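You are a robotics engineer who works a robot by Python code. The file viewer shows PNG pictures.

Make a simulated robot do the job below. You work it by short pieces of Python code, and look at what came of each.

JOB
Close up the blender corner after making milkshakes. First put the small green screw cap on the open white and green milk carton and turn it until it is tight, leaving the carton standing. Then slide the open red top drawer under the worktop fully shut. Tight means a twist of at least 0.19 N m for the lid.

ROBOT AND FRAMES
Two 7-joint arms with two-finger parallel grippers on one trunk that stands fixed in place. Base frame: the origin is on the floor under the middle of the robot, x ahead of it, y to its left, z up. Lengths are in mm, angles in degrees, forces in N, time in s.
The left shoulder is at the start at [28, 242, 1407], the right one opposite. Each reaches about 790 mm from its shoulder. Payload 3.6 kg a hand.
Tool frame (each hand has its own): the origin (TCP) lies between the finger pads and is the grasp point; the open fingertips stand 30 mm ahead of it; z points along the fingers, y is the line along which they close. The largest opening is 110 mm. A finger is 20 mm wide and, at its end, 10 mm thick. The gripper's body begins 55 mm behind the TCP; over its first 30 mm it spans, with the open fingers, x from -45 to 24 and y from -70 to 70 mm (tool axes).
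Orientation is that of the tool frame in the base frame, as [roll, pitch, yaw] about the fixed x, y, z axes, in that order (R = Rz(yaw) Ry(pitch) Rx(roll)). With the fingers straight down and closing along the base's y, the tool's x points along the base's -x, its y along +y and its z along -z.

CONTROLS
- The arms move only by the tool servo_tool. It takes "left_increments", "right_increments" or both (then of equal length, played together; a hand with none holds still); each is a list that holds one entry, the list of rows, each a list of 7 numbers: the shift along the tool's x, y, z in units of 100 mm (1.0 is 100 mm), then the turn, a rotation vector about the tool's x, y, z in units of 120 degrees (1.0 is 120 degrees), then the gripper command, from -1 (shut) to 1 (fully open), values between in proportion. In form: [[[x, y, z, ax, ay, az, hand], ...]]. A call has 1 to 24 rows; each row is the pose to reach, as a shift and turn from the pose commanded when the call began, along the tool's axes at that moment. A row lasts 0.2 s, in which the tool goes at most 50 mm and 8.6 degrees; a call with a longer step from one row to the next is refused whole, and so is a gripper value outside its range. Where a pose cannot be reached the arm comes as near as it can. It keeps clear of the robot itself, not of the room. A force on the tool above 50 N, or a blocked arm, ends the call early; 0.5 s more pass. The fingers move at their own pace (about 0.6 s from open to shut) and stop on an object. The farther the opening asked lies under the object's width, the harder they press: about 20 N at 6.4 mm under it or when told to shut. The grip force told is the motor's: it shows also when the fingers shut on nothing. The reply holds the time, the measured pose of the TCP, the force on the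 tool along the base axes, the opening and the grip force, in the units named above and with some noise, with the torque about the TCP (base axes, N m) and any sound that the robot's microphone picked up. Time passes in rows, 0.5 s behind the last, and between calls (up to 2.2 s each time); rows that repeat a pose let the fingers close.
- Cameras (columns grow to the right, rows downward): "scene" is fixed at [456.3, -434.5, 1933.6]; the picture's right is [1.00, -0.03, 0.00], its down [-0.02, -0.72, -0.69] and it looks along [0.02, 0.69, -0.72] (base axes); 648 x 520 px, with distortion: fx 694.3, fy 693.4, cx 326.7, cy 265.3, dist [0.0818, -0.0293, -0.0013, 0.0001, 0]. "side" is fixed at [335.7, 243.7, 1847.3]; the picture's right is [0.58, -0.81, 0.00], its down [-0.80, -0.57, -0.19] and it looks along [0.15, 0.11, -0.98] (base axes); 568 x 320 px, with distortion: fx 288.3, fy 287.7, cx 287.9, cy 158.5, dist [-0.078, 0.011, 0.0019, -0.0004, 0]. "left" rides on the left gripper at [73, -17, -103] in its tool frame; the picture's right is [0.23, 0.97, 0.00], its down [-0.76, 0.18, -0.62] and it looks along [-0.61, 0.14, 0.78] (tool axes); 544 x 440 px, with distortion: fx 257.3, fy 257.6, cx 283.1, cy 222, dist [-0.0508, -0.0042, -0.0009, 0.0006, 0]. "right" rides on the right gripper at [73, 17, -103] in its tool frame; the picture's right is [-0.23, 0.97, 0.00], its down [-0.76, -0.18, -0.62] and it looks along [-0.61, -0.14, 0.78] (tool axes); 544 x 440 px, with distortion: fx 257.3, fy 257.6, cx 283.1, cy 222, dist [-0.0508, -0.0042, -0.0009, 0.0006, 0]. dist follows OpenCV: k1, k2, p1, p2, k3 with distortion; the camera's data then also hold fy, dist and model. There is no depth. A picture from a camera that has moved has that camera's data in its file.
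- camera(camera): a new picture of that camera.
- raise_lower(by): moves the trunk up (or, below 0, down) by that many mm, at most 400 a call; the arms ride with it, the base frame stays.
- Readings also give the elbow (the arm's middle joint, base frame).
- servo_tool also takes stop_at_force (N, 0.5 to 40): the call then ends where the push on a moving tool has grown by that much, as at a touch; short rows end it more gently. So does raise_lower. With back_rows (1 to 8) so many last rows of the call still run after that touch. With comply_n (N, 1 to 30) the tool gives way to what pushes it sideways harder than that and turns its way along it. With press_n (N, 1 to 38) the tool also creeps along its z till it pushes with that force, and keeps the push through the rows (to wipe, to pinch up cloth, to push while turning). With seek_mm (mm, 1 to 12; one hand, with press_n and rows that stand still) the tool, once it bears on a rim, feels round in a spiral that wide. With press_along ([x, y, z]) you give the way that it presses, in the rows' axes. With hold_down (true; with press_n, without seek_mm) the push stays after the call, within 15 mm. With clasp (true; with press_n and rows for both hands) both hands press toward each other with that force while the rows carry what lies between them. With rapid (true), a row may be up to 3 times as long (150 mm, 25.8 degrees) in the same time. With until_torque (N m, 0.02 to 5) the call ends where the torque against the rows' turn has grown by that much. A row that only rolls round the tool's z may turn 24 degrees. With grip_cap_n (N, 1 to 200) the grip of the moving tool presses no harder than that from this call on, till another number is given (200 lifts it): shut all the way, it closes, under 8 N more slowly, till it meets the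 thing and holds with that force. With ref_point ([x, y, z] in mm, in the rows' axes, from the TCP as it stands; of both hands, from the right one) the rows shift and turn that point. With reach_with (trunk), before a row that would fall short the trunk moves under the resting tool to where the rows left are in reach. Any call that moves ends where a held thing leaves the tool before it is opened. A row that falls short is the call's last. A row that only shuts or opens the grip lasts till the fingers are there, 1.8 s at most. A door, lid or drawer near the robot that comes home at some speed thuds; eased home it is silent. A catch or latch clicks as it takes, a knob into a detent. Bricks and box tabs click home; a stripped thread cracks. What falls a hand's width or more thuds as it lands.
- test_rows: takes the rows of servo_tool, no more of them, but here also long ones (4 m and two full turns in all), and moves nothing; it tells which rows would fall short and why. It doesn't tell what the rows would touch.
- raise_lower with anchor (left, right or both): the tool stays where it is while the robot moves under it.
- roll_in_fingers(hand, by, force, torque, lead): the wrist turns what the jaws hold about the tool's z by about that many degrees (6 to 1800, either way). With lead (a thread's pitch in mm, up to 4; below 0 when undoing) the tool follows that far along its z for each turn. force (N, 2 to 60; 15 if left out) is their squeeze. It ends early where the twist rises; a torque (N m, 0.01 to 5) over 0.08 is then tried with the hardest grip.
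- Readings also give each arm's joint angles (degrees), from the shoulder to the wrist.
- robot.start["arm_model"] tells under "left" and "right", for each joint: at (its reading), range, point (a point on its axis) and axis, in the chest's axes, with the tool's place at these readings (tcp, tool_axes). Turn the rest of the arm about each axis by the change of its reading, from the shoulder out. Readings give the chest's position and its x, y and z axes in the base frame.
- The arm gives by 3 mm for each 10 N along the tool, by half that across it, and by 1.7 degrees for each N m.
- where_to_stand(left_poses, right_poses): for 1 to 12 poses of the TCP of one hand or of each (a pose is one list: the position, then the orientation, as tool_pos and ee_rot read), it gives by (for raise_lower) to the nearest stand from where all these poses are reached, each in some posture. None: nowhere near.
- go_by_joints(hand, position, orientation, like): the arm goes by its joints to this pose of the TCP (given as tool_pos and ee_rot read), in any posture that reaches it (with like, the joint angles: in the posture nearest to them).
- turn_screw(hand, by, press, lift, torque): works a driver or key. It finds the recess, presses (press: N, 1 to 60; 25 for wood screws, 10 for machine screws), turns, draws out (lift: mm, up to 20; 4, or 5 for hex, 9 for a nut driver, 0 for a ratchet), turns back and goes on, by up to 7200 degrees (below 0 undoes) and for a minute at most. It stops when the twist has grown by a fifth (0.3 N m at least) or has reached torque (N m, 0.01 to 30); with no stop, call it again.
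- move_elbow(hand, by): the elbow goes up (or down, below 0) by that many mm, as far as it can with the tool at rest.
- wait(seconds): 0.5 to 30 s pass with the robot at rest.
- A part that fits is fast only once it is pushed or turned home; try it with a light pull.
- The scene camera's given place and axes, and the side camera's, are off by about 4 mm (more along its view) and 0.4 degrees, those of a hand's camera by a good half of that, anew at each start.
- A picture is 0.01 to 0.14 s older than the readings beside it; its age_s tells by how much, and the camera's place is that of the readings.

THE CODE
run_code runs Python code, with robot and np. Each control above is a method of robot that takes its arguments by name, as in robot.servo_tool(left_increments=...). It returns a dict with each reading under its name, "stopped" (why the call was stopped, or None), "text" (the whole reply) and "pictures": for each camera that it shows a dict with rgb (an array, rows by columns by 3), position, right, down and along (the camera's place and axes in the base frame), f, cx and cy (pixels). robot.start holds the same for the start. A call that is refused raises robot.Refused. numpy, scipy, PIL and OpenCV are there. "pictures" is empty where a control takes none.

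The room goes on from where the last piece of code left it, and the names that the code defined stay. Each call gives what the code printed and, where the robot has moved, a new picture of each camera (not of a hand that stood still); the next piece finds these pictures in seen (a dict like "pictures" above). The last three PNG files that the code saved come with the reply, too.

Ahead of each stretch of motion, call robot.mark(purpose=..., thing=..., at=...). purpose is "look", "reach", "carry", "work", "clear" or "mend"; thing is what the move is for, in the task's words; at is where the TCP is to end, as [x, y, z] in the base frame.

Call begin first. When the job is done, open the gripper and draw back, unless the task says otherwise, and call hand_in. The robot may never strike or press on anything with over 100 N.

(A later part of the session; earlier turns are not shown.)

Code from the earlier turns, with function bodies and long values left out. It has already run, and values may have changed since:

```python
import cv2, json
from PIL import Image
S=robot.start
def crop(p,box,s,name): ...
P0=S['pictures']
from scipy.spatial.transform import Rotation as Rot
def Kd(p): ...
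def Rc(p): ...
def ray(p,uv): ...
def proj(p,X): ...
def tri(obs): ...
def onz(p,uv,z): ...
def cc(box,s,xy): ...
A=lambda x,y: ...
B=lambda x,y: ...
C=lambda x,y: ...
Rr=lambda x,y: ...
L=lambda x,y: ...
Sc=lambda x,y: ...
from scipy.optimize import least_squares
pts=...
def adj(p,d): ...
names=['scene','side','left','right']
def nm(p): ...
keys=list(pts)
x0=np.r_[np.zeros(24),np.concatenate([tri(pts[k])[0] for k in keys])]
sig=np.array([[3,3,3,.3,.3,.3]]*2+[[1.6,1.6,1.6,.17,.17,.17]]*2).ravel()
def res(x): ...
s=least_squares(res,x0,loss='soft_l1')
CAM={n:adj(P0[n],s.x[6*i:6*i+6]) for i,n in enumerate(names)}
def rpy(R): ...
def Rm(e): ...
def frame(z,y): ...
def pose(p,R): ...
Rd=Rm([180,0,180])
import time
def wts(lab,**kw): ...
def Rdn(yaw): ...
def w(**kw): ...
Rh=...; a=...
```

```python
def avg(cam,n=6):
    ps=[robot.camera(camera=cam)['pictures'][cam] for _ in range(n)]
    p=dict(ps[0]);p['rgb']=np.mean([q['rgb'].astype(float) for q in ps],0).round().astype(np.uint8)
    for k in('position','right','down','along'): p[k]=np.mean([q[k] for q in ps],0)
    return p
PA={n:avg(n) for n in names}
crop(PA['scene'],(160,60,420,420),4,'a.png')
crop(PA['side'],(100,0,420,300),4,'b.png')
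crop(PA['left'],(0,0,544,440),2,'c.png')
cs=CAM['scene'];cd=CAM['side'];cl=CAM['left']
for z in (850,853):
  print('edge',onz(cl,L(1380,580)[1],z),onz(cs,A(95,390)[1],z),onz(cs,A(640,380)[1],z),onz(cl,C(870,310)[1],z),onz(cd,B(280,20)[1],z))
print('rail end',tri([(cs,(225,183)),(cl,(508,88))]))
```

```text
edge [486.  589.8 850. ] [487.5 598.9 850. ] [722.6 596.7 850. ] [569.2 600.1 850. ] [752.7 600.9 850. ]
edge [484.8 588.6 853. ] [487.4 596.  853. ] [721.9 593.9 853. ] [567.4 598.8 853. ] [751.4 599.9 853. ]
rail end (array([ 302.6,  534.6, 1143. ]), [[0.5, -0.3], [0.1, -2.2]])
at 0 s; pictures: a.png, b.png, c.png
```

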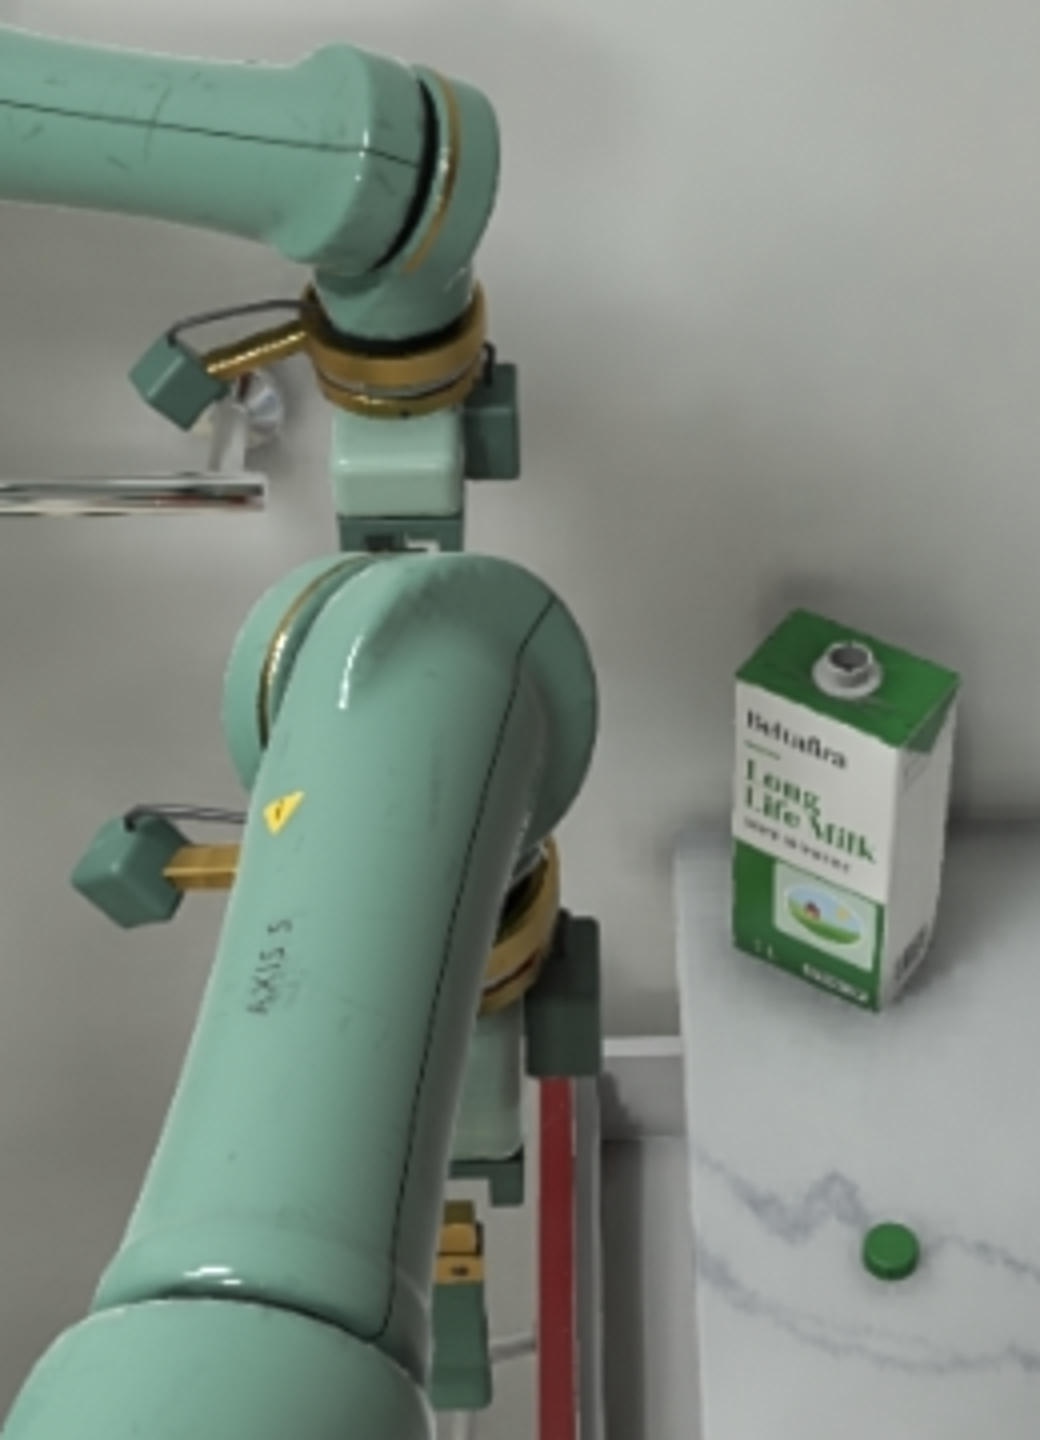

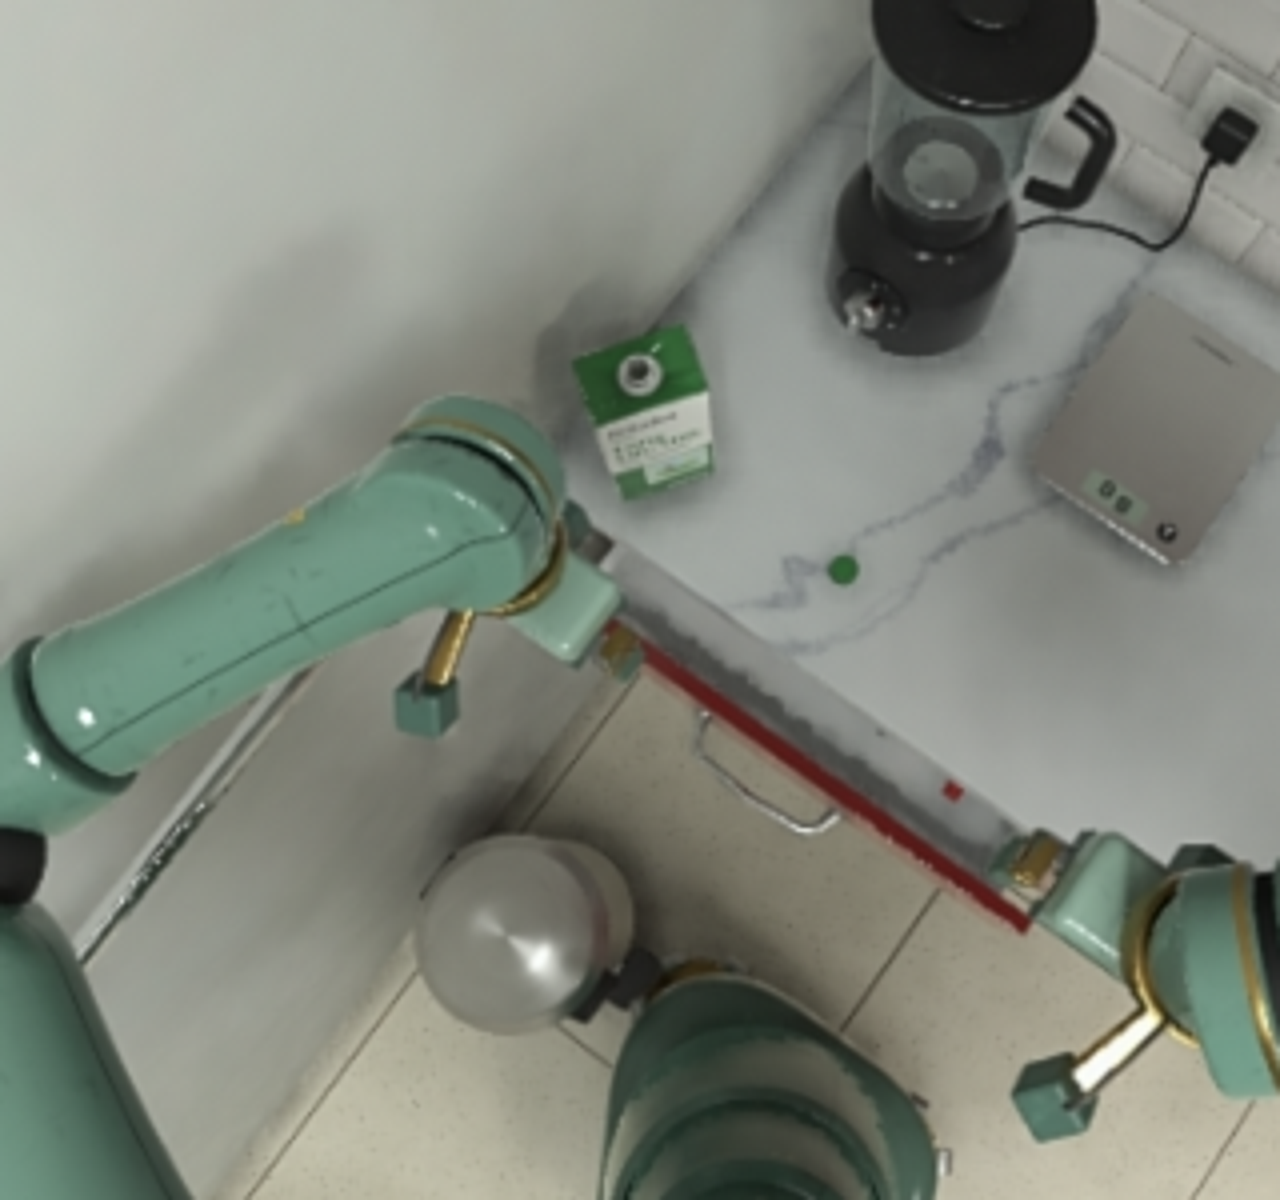

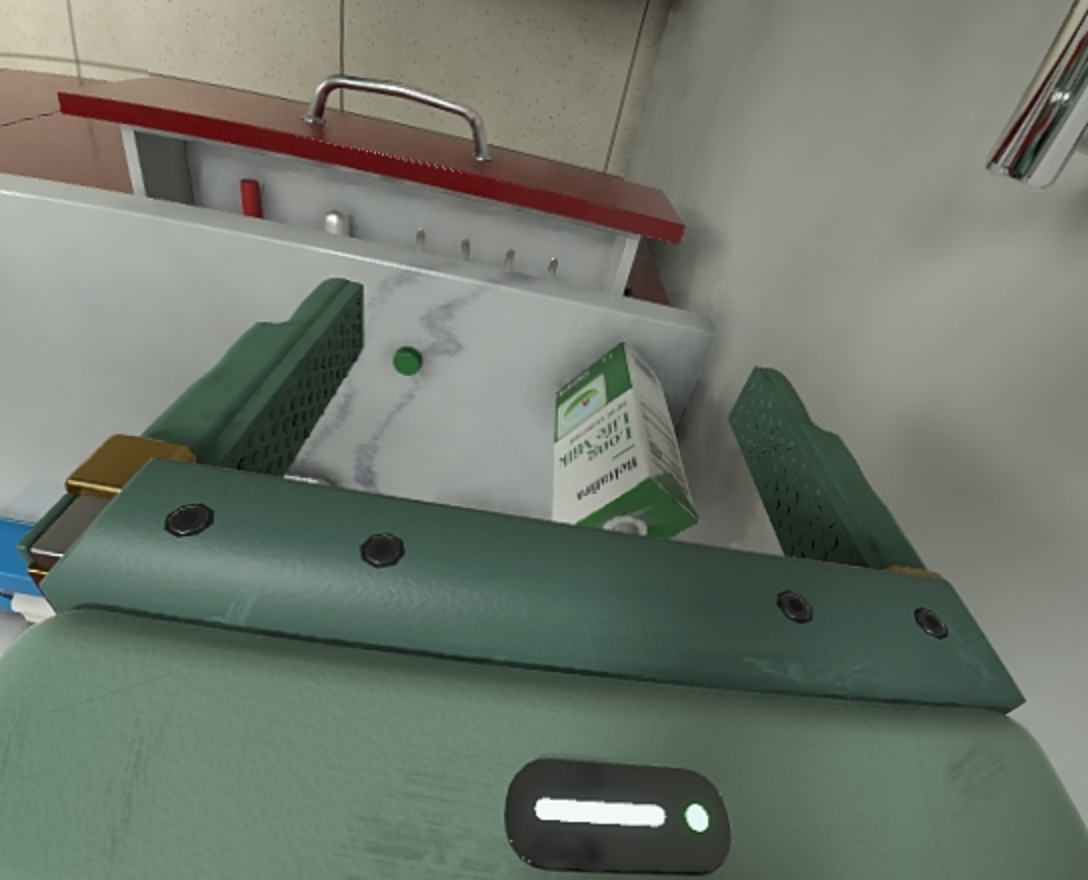

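```python
AM=S['arm_model']
def fk(h,q,cp,ca):
    m=AM[h];T=np.eye(4);P=[]
    for i in range(7):
        p=np.array(m['point'][i]);a=np.array(m['axis'][i]);a=a/np.linalg.norm(a)
        P.append((T@np.r_[p,1])[:3])
        R=Rot.from_rotvec(a*np.radians(q[i]-m['at'][i])).as_matrix()
        M=np.eye(4);M[:3,:3]=R;M[:3,3]=p-R@p;T=T@M
    tcp=(T@np.r_[m['tcp'],1])[:3];Rt=T[:3,:3]@np.array(m['tool_axes']).T
    Cm=np.array(ca).T
    return cp+Cm@tcp,Cm@Rt,np.array([cp+Cm@p for p in P])
cp0=np.array(S['chest position']);ca0=np.array(S['chest axes'])
print(fk('left',S['left_joint angles'],cp0,ca0))
def ik(h,p,R,q0,cp,ca,wq=0.01,fix=None):
    lo,hi=np.array(AM[h]['range']).T;q0=np.array(q0,float)
    def f(q):
        t,Rt,P=fk(h,q,cp,ca)
        r=[t-p,5*np.degrees(Rot.from_matrix(Rt@R.T).as_rotvec()),wq*(q-q0)]
        if fix is not None:r.append([0.3*(q[2]-fix)])
        return np.concatenate(r)
    s=least_squares(f,np.clip(q0,lo+.01,hi-.01),bounds=(lo,hi))
    return s.x,np.linalg.norm(s.fun[:6])
q=S['left_joint angles']
ca3=Rm([0,12,0]).T;cp3=np.array([58,0,1107.])
for lab,p,yaw,cp,ca in [('pre',[540,317,1240],60,cp0,ca0),('low',[540,317,940],60,cp3,ca3),('cap',[578,317,884],60,cp3,ca3),('up',[570,400,1100],60,cp3,ca3),('neck',[565,512,1095],60,cp3,ca3),('neck',[565,512,1078],60,cp3,ca3)]:
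    q,e=ik('left',np.array(p,float),Rdn(yaw),q,cp,ca)
    print(lab,q.round(0),round(e,1),fk('left',q,cp,ca)[2][3].round())
for fx in (-120,-90,-60,-30,0,30):
    q2,e=ik('left',np.array(p,float),Rdn(yaw),q,cp,ca,fix=fx)
    print(fx,q2.round(0),round(e,1),fk('left',q2,cp,ca)[2][3].round())
```

```text
(array([ 378.02509723,  426.21034225, 1187.25822109]), array([[-1.00009444e+00, -9.78230389e-04,  8.13796858e-04],
       [-9.85419273e-04,  9.99999580e-01, -3.73785187e-04],
       [-8.13294261e-04, -4.59053772e-04, -1.00009475e+00]]), array([[  27.83744   ,  173.59618   , 1406.9346    ],
       [  27.85107188,  241.69618   , 1406.92097974],
       [  44.71531168,  331.39796342, 1386.3620119 ],
       [ 112.55159285,  536.00385815, 1340.52212744],
       [ 207.14962793,  517.80954725, 1348.62210262],
       [ 377.9061724 ,  426.2193287 , 1377.21347455],
       [ 377.92419929,  426.18776556, 1322.19784122]]))
pre [  78.   40.  -62.   73.  123. -133.  137.] 0.0 [ 280.  423. 1361.]
low [  86.   48.  -61.   89.  129. -135.  146.] 0.0 [ 299.  458. 1055.]
cap [  80.   41.  -58.   76.  115. -127.  134.] 0.0 [ 316.  429. 1025.]
up [ 117.   45.  -78.   59.  152. -153.  139.] 0.0 [ 309.  441. 1171.]
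neck [ 116.   45.  -70.   38.  138. -155.  117.] 0.0 [ 309.  441. 1170.]
neck [ 113.   47.  -69.   41.  136. -152.  116.] 0.0 [ 305.  450. 1157.]
-120 [ 132.   46. -120.   41.  153. -125.   96.] 0.0 [ 290.  447. 1208.]
-90 [ 121.   48.  -90.   41.  141. -139.  107.] 0.0 [ 297.  452. 1177.]
-60 [ 110.   46.  -60.   42.  135. -159.  121.] 0.0 [ 309.  447. 1149.]
-30 [ 108.   44.  -54.   41.  135. -164.  124.] 1.7 [ 313.  443. 1144.]
0 [ 107.   44.  -52.   40.  133. -164.  124.] 3.9 [ 315.  441. 1143.]
30 [ 107.   42.  -49.   38.  129. -164.  122.] 7.0 [ 320.  436. 1144.]
at 0 s; pictures: none, as the robot has not moved
```

```python
from scipy.spatial.transform import Slerp
from scipy.interpolate import CubicSpline, PchipInterpolator
last=S
def cur(h='left'): return np.array(last[h+'_tool_pos'],float),Rm(last[h+'_ee_rot'])
def g(wd): return float(np.clip(wd/55-1,-1,1))
def mkrows(ps,Rs,gs,h='left',base=None):
    p0,R0=base if base is not None else cur(h)
    return [[float(v) for v in list(R0.T@(np.array(p)-p0)/100)+list(np.degrees(Rot.from_matrix(R0.T@R).as_rotvec())/120)+[gg]] for p,R,gg in zip(ps,Rs,gs)]
def ease(n):
    t=np.arange(1,n+1)/n; return 0.35*t+0.65*(3*t**2-2*t**3)
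def line(p,R,g0,g1,n,h='left',ctrl=()):
    p0,R0=cur(h);s=ease(n)
    cps=[p0]+[np.array(c,float) for c in ctrl]+[np.array(p,float)]
    def bez(t):
        c=list(cps)
        while len(c)>1:c=[(1-t)*a+t*b for a,b in zip(c,c[1:])]
        return c[0]
    sl=Slerp([0,1],Rot.from_matrix([R0,R]))
    return mkrows([bez(t) for t in s],sl(np.clip(s,0,1)).as_matrix(),[g0+(g1-g0)*t for t in s],h)
def run(rows,h='left',show=True,**kw):
    global last
    last=robot.servo_tool(**{h+'_increments':[rows]},**kw)
    if show: print(last['text'])
    return last
# gripper half width
pl=PA['left'];p0,R0=cur()
for uv in((75,230),(472,289),(512,352),(20,294)):
    o,v=ray(pl,uv);o=R0.T@(o-p0);v=R0.T@v;print((o+v*(24-o[0])/v[0]).round(1))
rows=line([575,317,1232],Rdn(70),1,g(56),12)
t=robot.test_rows(left_increments=[rows]);print(t['text'])
```

```text
[ 24.  -54.9 -59.5]
[ 24.   55.  -57.3]
[ 24.   54.9 -77. ]
[ 24.  -54.5 -77.9]
every row is in reach
at 0 s; pictures: scene, side
```

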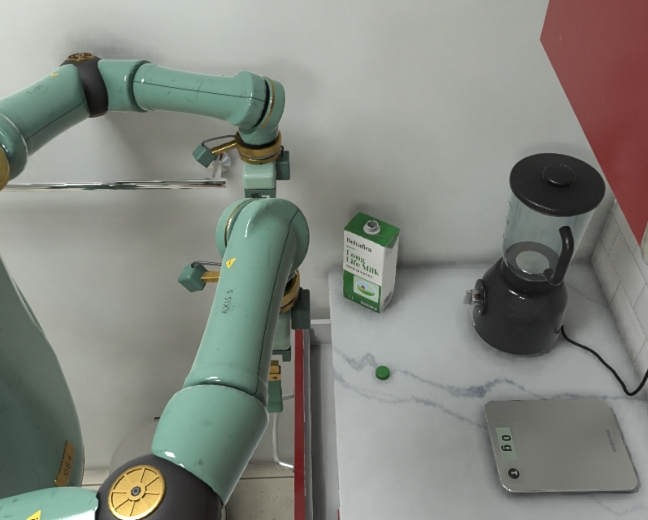

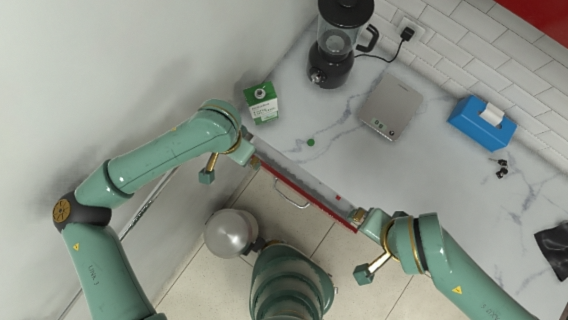

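```python
robot.mark(purpose="reach",thing="small green screw cap",at=[578,317,884])
run(rows)
P1={n:avg(n,4) for n in ('left','scene','side')}
```

```text
t: 3.0
left_tool_pos: [574.4, 319.0, 1232.9]
left_ee_rot: [-179.7, -0.2, -110.1]
left_force: [-0.4, 0.2, 0.1]
left_moment: [0.0, -0.01, 0.01]
left_gripper_width: 55.1
left_finger_force: 0.0
left_joint angles: [78.7, 33.0, -58.9, 58.8, 116.1, -131.5, 138.1]
left_elbow: [299.7, 389.8, 1361.9]
right_tool_pos: [406.4, 69.0, 1263.6]
right_ee_rot: [180.0, -0.1, 179.9]
right_force: [0.6, 0.8, -0.1]
right_moment: [0.01, 0.0, -0.02]
right_gripper_width: 110.0
right_finger_force: 0.0
right_joint angles: [98.0, 0.1, -89.7, 82.2, -119.4, 111.2, -133.8]
right_elbow: [335.4, -211.7, 1440.5]
left joints allow a turn about the tool's z of: [320.0, -40.0]
trunk travel left (down, up): [-520.0, 243.0]
chest position: [8.4, 0.4, 1407.0]
chest axes: [[0.9998, 0.0, -0.0222], [0.0, 1.0, -0.0003], [0.0222, 0.0003, 0.9998]]
at 3 s; pictures: scene, left, side
```

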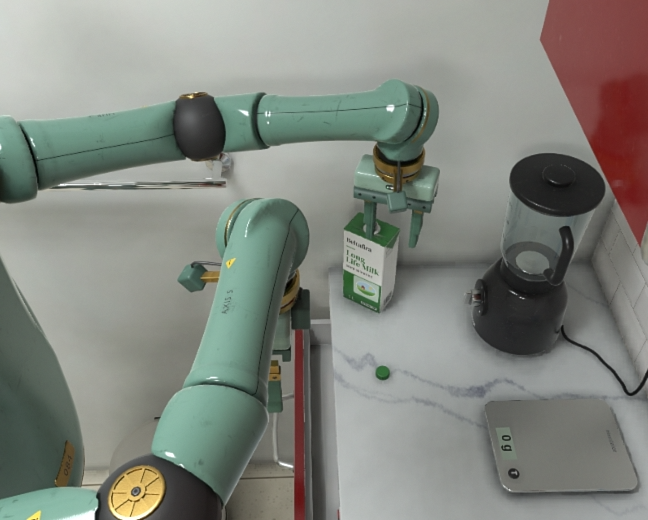

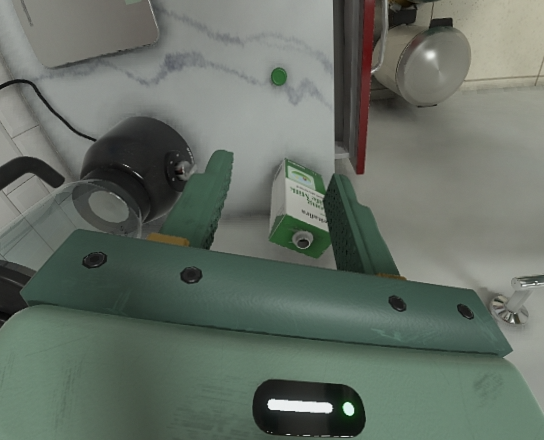

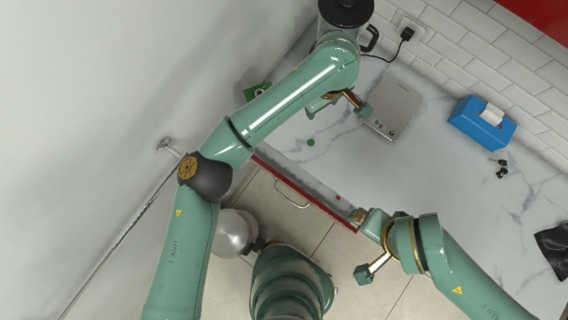

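```python
R1=last
crop(P1['left'],(230,50,390,270),5,'a.png')
print('rail',tri([(cs,(225,184)),(cd,(159,147)),(cl,(508,88))]), 'mount',tri([(cs,(225,160)),(cd,(167,141)),(P1['left'],(510,309))]))
last=robot.raise_lower(by=-200);print(last['text'])
R2=last
P2={n:avg(n,4) for n in ('left','scene','side')}
```

```text
rail (array([ 283. ,  637.5, 1047.3]), [[-0.5, 3.4], [7.2, -3.3], [30.8, -13.4]]) mount (array([ 295.8,  586.4, 1149.9]), [[-1.7, 1.6], [0.9, 0.8], [-2.4, 4.2]])
t: 6.1
left_tool_pos: [574.4, 317.6, 1033.2]
left_ee_rot: [-179.8, -0.1, -109.9]
left_force: [0.6, 0.8, -0.4]
left_moment: [0.01, -0.01, 0.02]
left_gripper_width: 55.1
left_finger_force: 0.0
left_joint angles: [93.0, 43.7, -78.7, 74.4, 125.4, -119.5, 140.8]
left_elbow: [311.8, 437.3, 1190.9]
right_tool_pos: [406.5, 69.0, 1062.9]
right_ee_rot: [179.9, -0.1, 179.9]
right_force: [0.2, -0.2, 0.7]
right_moment: [0.0, 0.0, -0.01]
right_gripper_width: 110.0
right_finger_force: 0.1
right_joint angles: [115.9, 0.2, -101.1, 91.1, -99.8, 94.7, -121.1]
right_elbow: [361.4, -213.7, 1298.7]
trunk travel left (down, up): [-320.0, 443.0]
chest position: [47.0, 0.0, 1206.9]
chest axes: [[0.9915, 0.0, -0.1299], [0.0, 1.0, -0.0001], [0.1299, 0.0001, 0.9915]]
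at 6 s; pictures: scene, right, left, side, a.png
```

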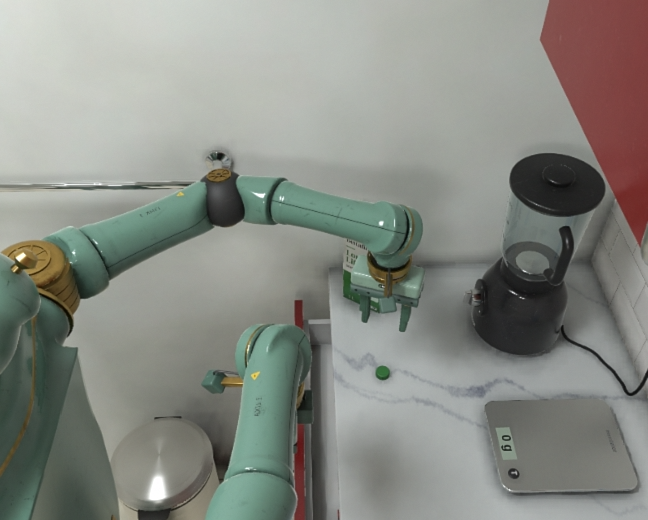

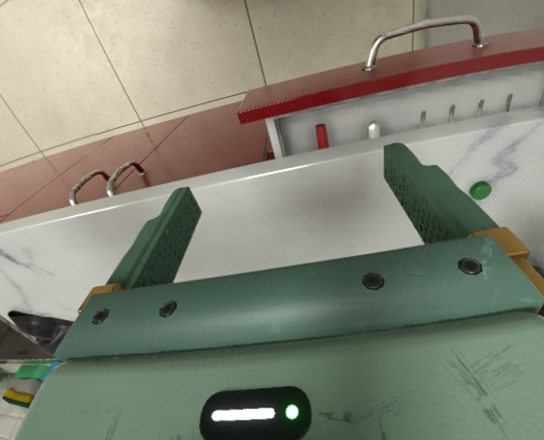

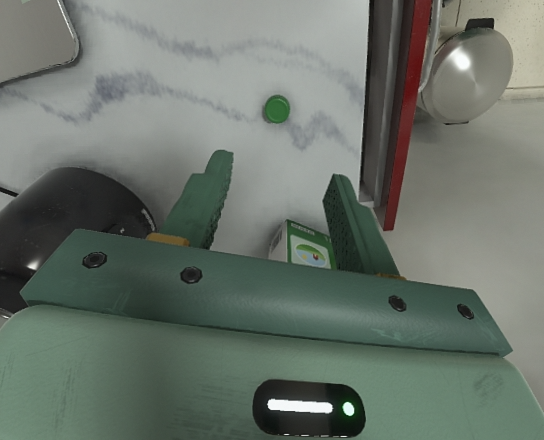

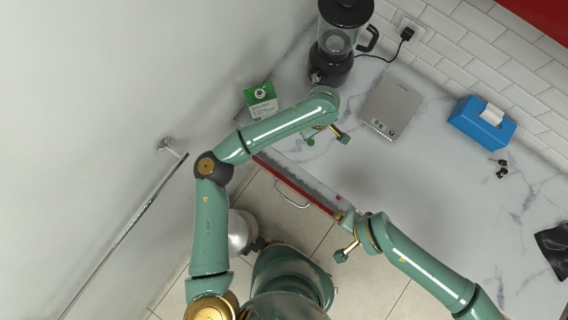

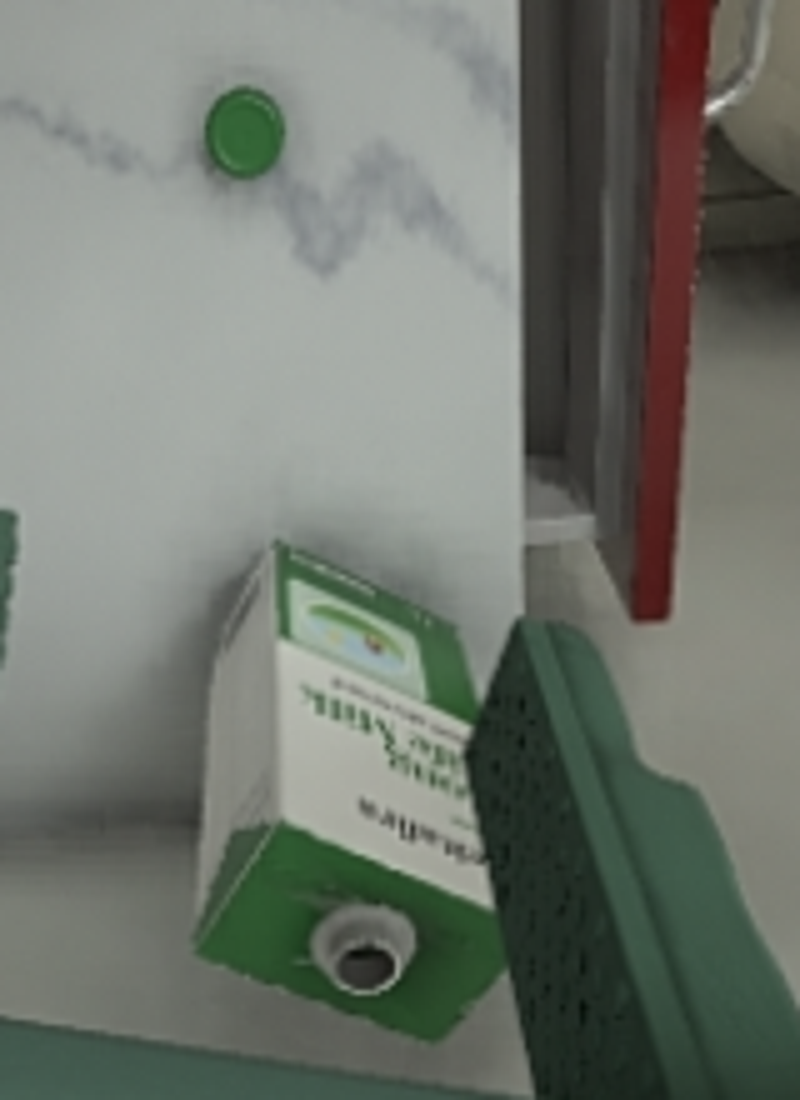

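```python
print('rail',tri([(cs,(225,184)),(cd,(188,154)),(cl,(508,88))]))
def cropL(p,box,s,name):
    im=Image.fromarray(p['rgb']).crop(box)
    im=im.resize((im.width*s,im.height*s),Image.LANCZOS); 
    if name: im.save(name)
    return im
def mosaic(items,name):
    ims=[cropL(p,b,s,None) for p,b,s in items]
    W=sum(i.width for i in ims);H=max(i.height for i in ims);o=Image.new('RGB',(W,H));x=0
    for i in ims:o.paste(i,(x,0));x+=i.width
    o.save(name)
mosaic([(P2['left'],(252,84,302,134),10),(seen['right'],(456,165,506,215),10),(PA['scene'],(370,360,395,385),20)],'a.png')
mosaic([(P1['left'],(278,215,328,265),10),(PA['side'],(247,80,272,105),20),(PA['scene'],(360,214,385,239),20)],'b.png')
crop(P2['left'],(150,130,410,300),5,'c.png')
P2['right']=seen['right']
```

```text
rail (array([ 302.8,  525.6, 1150. ]), [[-0.1, -1.1], [-0.1, -0.6], [-4.7, -4.0]])
at 6 s; pictures: a.png, b.png, c.png
```

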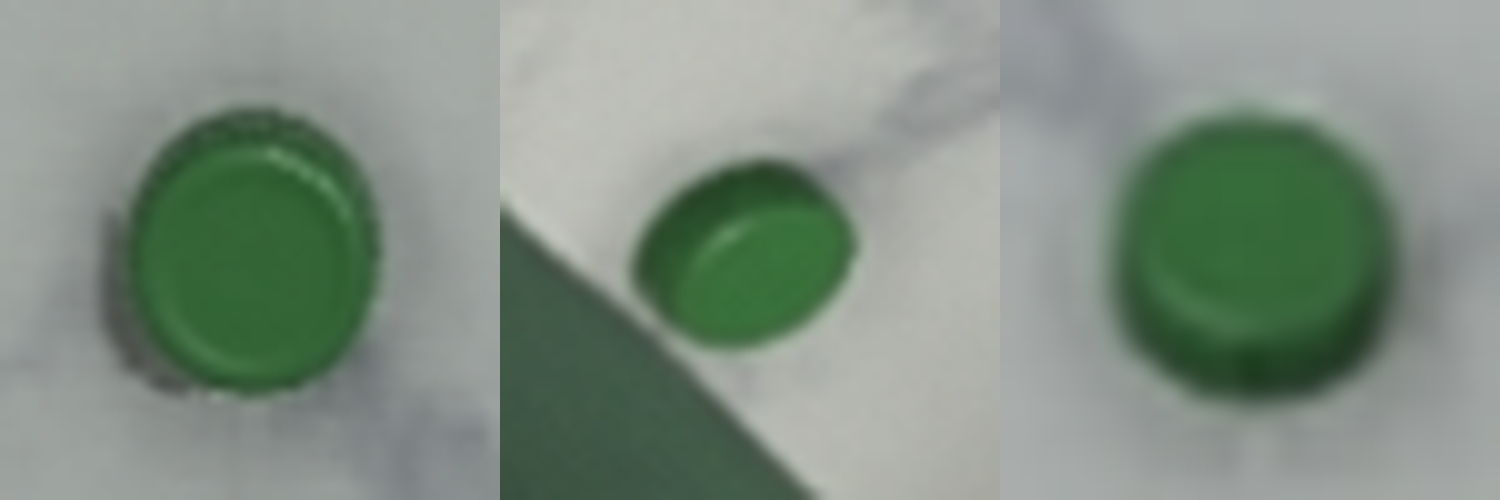

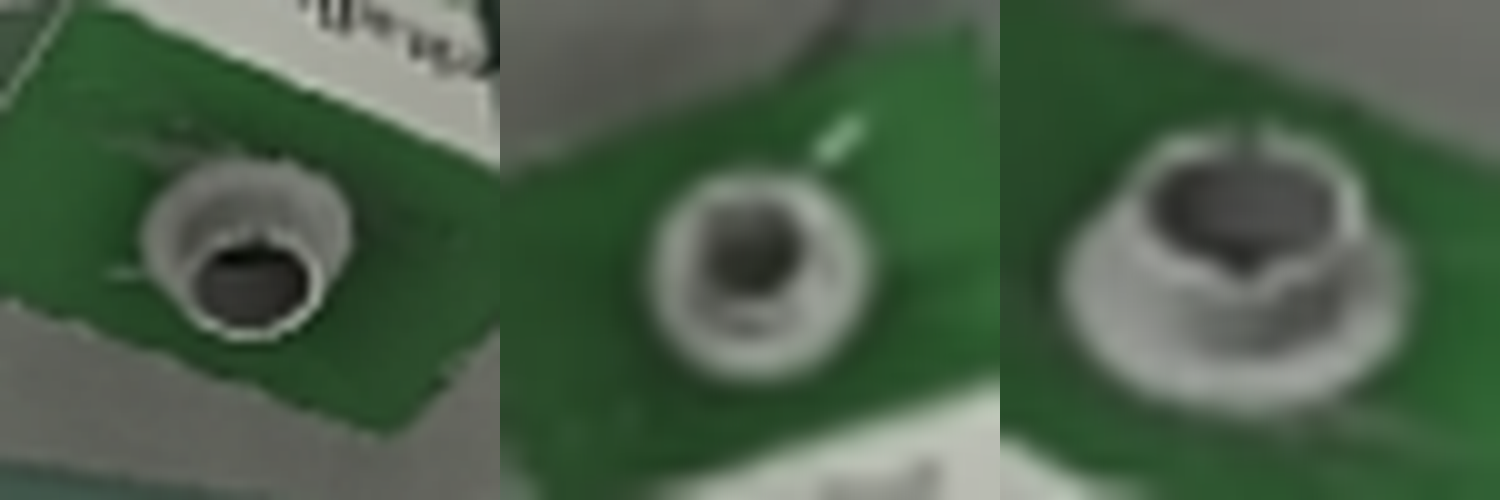

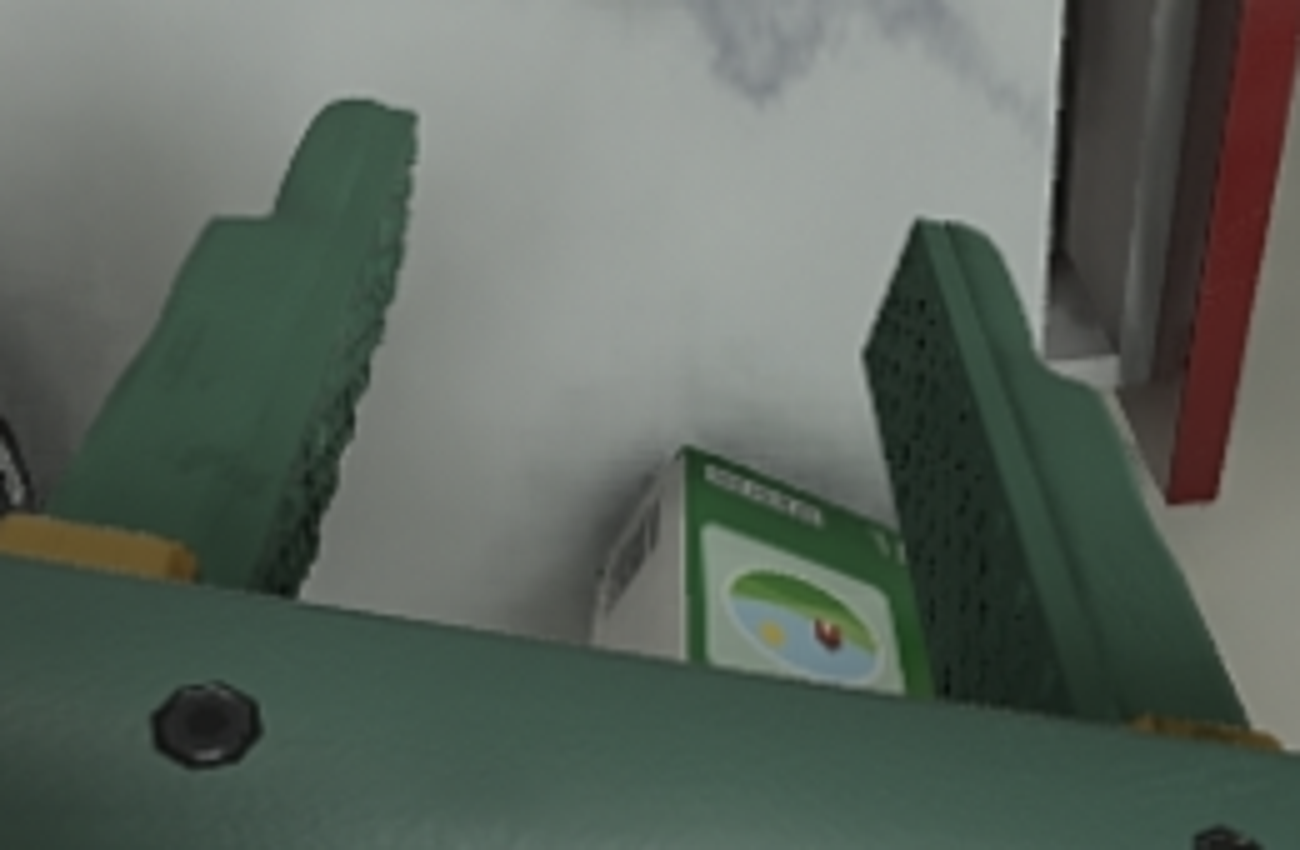

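```python
def green_c(p,uv,r):
    x0,y0=int(uv[0]-r),int(uv[1]-r);a=p['rgb'][y0:y0+2*r+1,x0:x0+2*r+1].astype(np.float32)
    a=cv2.resize(a,None,fx=8,fy=8,interpolation=cv2.INTER_CUBIC)
    bg=np.median(np.r_[a[0,:,2],a[-1,:,2],a[:,0,2],a[:,-1,2]]);fg=a[8*r,8*r,2]
    m=(a[...,2]<(bg+fg)/2-5)&(a[...,1]>a[...,2]+6)
    n,lab=cv2.connectedComponents(m.astype(np.uint8));m=lab==lab[8*r,8*r]
    hull=cv2.convexHull(np.argwhere(m)[:,::-1].astype(np.int32));M=cv2.moments(hull)
    return cc((x0,y0),8,(M['m10']/M['m00'],M['m01']/M['m00']))
OB=[] # (key, camname, pic, uv, sigma)
for k in keys:
    if k in('cap','neck'):continue
    for p,uv in pts[k]:OB.append((k,nm(p),PA[nm(p)],uv,.4))
for n,p,uv,r in [('scene',PA['scene'],(382,372),12),('side',PA['side'],(310,142),7),('left',PA['left'],(203,180),11),('right',PA['right'],(423,139),10),('left',P1['left'],(279,76),14),('left',P2['left'],(277,109),20)]:
    c=green_c(p,uv,r);OB.append(('cap',n,p,c,.25))
OB.append(('cap','right',P2['right'],cc((456,165),10,(245,254)),.4))
OB+=[('neck','left',P1['left'],cc((278,215),10,(253,285)),.3),('neck','side',PA['side'],cc((247,80),20,(251,243)),.3),('neck','scene',PA['scene'],cc((360,214),20,(242,208)),.3)]
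D=lambda x,y:cc((230,50),5,(x,y));E=lambda x,y:cc((150,130),5,(x,y))
OB+=[('bfr','left',P1['left'],D(275,539),.4),('tfr','left',P1['left'],D(281,820),.4),('tbr','left',P1['left'],D(193,951),.4),('tbl','left',P1['left'],D(437,1045),.4),('d3','left',P1['left'],D(670,619),.4),('d4','left',P1['left'],D(633,621),.4),
('bfr','left',P2['left'],E(684,445),.4),('d3','left',P2['left'],E(1217,501),.4),('d4','left',P2['left'],E(1167,505),.4)]
def adjc(p,d):
    q=dict(p);R=Rc(p);q['position']=p['position']+R@d[:3];R2_=R@Rot.from_rotvec(np.radians(d[3:])).as_matrix()
    q['right'],q['down'],q['along']=R2_.T;return q
# nominal left camera in tool frame
al=np.array([-.6053,.1417,.7833]);ri=np.array([.2280,.9737,0]);
TC=dict(P2['left']);Rs=[];ps=[]
for _ in range(8):
    r=robot.camera(camera='left');p=r['pictures']['left']
    if 'left_tool_pos' in r:
        R=Rm(r['left_ee_rot']);Rs.append(R.T@Rc(p));ps.append(R.T@(p['position']-r['left_tool_pos']))
print(r['text'])
if not Rs:
    for rr,p in((S,PA['left']),(R1,P1['left']),(R2,P2['left'])):
        R=Rm(rr['left_ee_rot']);Rs.append(R.T@Rc(p));ps.append(R.T@(p['position']-rr['left_tool_pos']))
print(np.round(ps,2),np.mean(Rs,0).round(4))
TC['position']=np.mean(ps,0);TC['right'],TC['down'],TC['along']=np.mean(Rs,0).T
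FT=[([10,-27.55,30],E(418,112)),([10,27.55,30],E(918,218)),([-10,27.55,30],E(863,352))]
print([(proj(TC,X)[0]-uv).round(1) for X,uv in FT])
def BA(useft=1.0):
    ks=sorted({o[0] for o in OB})
    x0=np.r_[np.zeros(24),np.concatenate([tri([(o[2],o[3]) for o in OB if o[0]==k])[0] for k in ks])]
    def res(x):
        r=[x[:24]/sig]
        for k,n,p,uv,sg in OB:
            i=names.index(n);j=ks.index(k)
            r.append((proj(adjc(p,x[6*i:6*i+6]),x[24+3*j:27+3*j])[0]-uv)/sg)
        for X,uv in FT:r.append(useft*(proj(adjc(TC,x[12:18]),X)[0]-uv)/.7)
        return np.concatenate(r)
    s=least_squares(res,x0,loss='soft_l1')
    print(s.x[:24].reshape(4,6).round(2),np.sqrt(np.mean(s.fun[24:]**2)))
    X={k:s.x[24+3*j:27+3*j].round(1) for j,k in enumerate(ks)}
    print(X);return dict(zip(names,s.x[:24].reshape(4,6))),X
BA(0);DC,X=BA()
```

```text
taken
[[  72.3   -15.42 -104.13]
 [  73.27  -17.21 -102.46]
 [  71.53  -16.83 -103.32]] [[ 0.2279 -0.7618 -0.6063]
 [ 0.9737  0.1783  0.1419]
 [-0.     -0.6227  0.7824]]
[array([4.4, 1.6]), array([-0.5,  0.9]), array([-0.5,  2.1])]
[[-0.23 -0.11  1.04  0.27  0.    0.55]
 [ 0.15  1.37 -1.09 -0.33  0.03 -0.02]
 [ 0.14  1.64  0.82 -0.31  0.21  0.58]
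 [-0.19  0.22  0.38  0.13  0.05 -0.07]] 0.5064706612993045
{'bfl': array([516.9, 517. , 852.4]), 'bfr': array([586.5, 467.1, 853.1]), 'cap': array([579.9, 320. , 855.2]), 'd1': array([413.4,   3.6, 805.2]), 'd2': array([428.9,   2.9, 806.9]), 'd3': array([413.5, 548.5, 808.8]), 'd4': array([429.7, 549.7, 807.2]), 'd5': array([413.9, 549.8, 668.2]), 'hL': array([412.9, 355.5, 734.4]), 'hR': array([411.9, 195.8, 737. ]), 'neck': array([ 567.6,  514.6, 1054.6]), 'red': array([486.3, 115.7, 711.6]), 'tbl': array([ 547.2,  561.7, 1043.7]), 'tbr': array([ 620.3,  512.4, 1042.5]), 'tfl': array([ 516.1,  516.9, 1042.2]), 'tfr': array([ 587.2,  465. , 1043.4])}
[[-0.1   0.28  1.94  0.19 -0.    0.53]
 [ 0.41  1.95 -0.05 -0.34  0.04 -0.05]
 [-0.28 -0.42  2.72 -0.34  0.24  0.56]
 [-0.56 -0.67  1.84  0.14  0.01 -0.12]] 0.6303806543004803
{'bfl': array([517. , 517. , 849.2]), 'bfr': array([586.7, 467.1, 850. ]), 'cap': array([580.1, 319.7, 852.2]), 'd1': array([413.7,   2.3, 801.1]), 'd2': array([429.3,   1.7, 802.8]), 'd3': array([413.4, 548.4, 805.8]), 'd4': array([429.6, 549.7, 804.1]), 'd5': array([413.8, 549.8, 664.5]), 'hL': array([412.9, 355.1, 730.9]), 'hR': array([412. , 195.1, 733.2]), 'neck': array([ 567.8,  514.7, 1051.5]), 'red': array([486.7, 114.8, 707.5]), 'tbl': array([ 547.3,  561.7, 1040.6]), 'tbr': array([ 620.5,  512.5, 1039.5]), 'tfl': array([ 516.2,  516.8, 1039.2]), 'tfr': array([ 587.4,  464.9, 1040.5])}
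at 6 s; pictures: none, as the robot has not moved
```

```python
rows=line([580,319.8,900],Rdn(70),g(56),g(56),7)
run(rows)
P3={n:avg(n,5) for n in names}
def zoomat(p,X3,r,s):
    u=proj(p,X3)[0].round().astype(int);b=(int(u[0]-r),int(u[1]-r),int(u[0]+r),int(u[1]+r));print(b,s);return (p,b,s)
mosaic([zoomat(P3['left'],[580,320,860],80,6)],'a.png')
mosaic([zoomat(P3['scene'],[580,320,865],35,10),zoomat(P3['right'],[580,320,865],50,7)],'b.png')
```

```text
t: 8.0
left_tool_pos: [580.4, 319.5, 897.2]
left_ee_rot: [-179.9, -0.2, -109.9]
left_force: [0.1, -0.3, 0.2]
left_moment: [0.02, -0.04, 0.0]
left_gripper_width: 55.1
left_finger_force: 0.1
left_joint angles: [77.9, 40.1, -77.2, 67.3, 107.9, -101.4, 127.7]
left_elbow: [310.9, 419.9, 1125.8]
right_tool_pos: [405.5, 68.5, 1062.8]
right_ee_rot: [179.9, -0.1, 179.9]
right_force: [0.3, -0.1, -0.7]
right_moment: [0.03, 0.03, -0.02]
right_gripper_width: 110.0
right_finger_force: 0.0
right_joint angles: [115.8, 0.2, -101.2, 91.0, -99.8, 94.7, -121.1]
right_elbow: [362.6, -213.9, 1297.3]
left joints allow a turn about the tool's z of: [300.0, -40.0]
trunk travel left (down, up): [-320.0, 443.0]
chest position: [47.5, 0.1, 1206.8]
chest axes: [[0.9915, 0.0, -0.1304], [0.0, 1.0, -0.0001], [0.1304, 0.0001, 0.9915]]
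(203, 96, 363, 256) 6
(346, 332, 416, 402) 10
(434, 144, 534, 244) 7
at 8 s; pictures: scene, left, side, a.png, b.png
```

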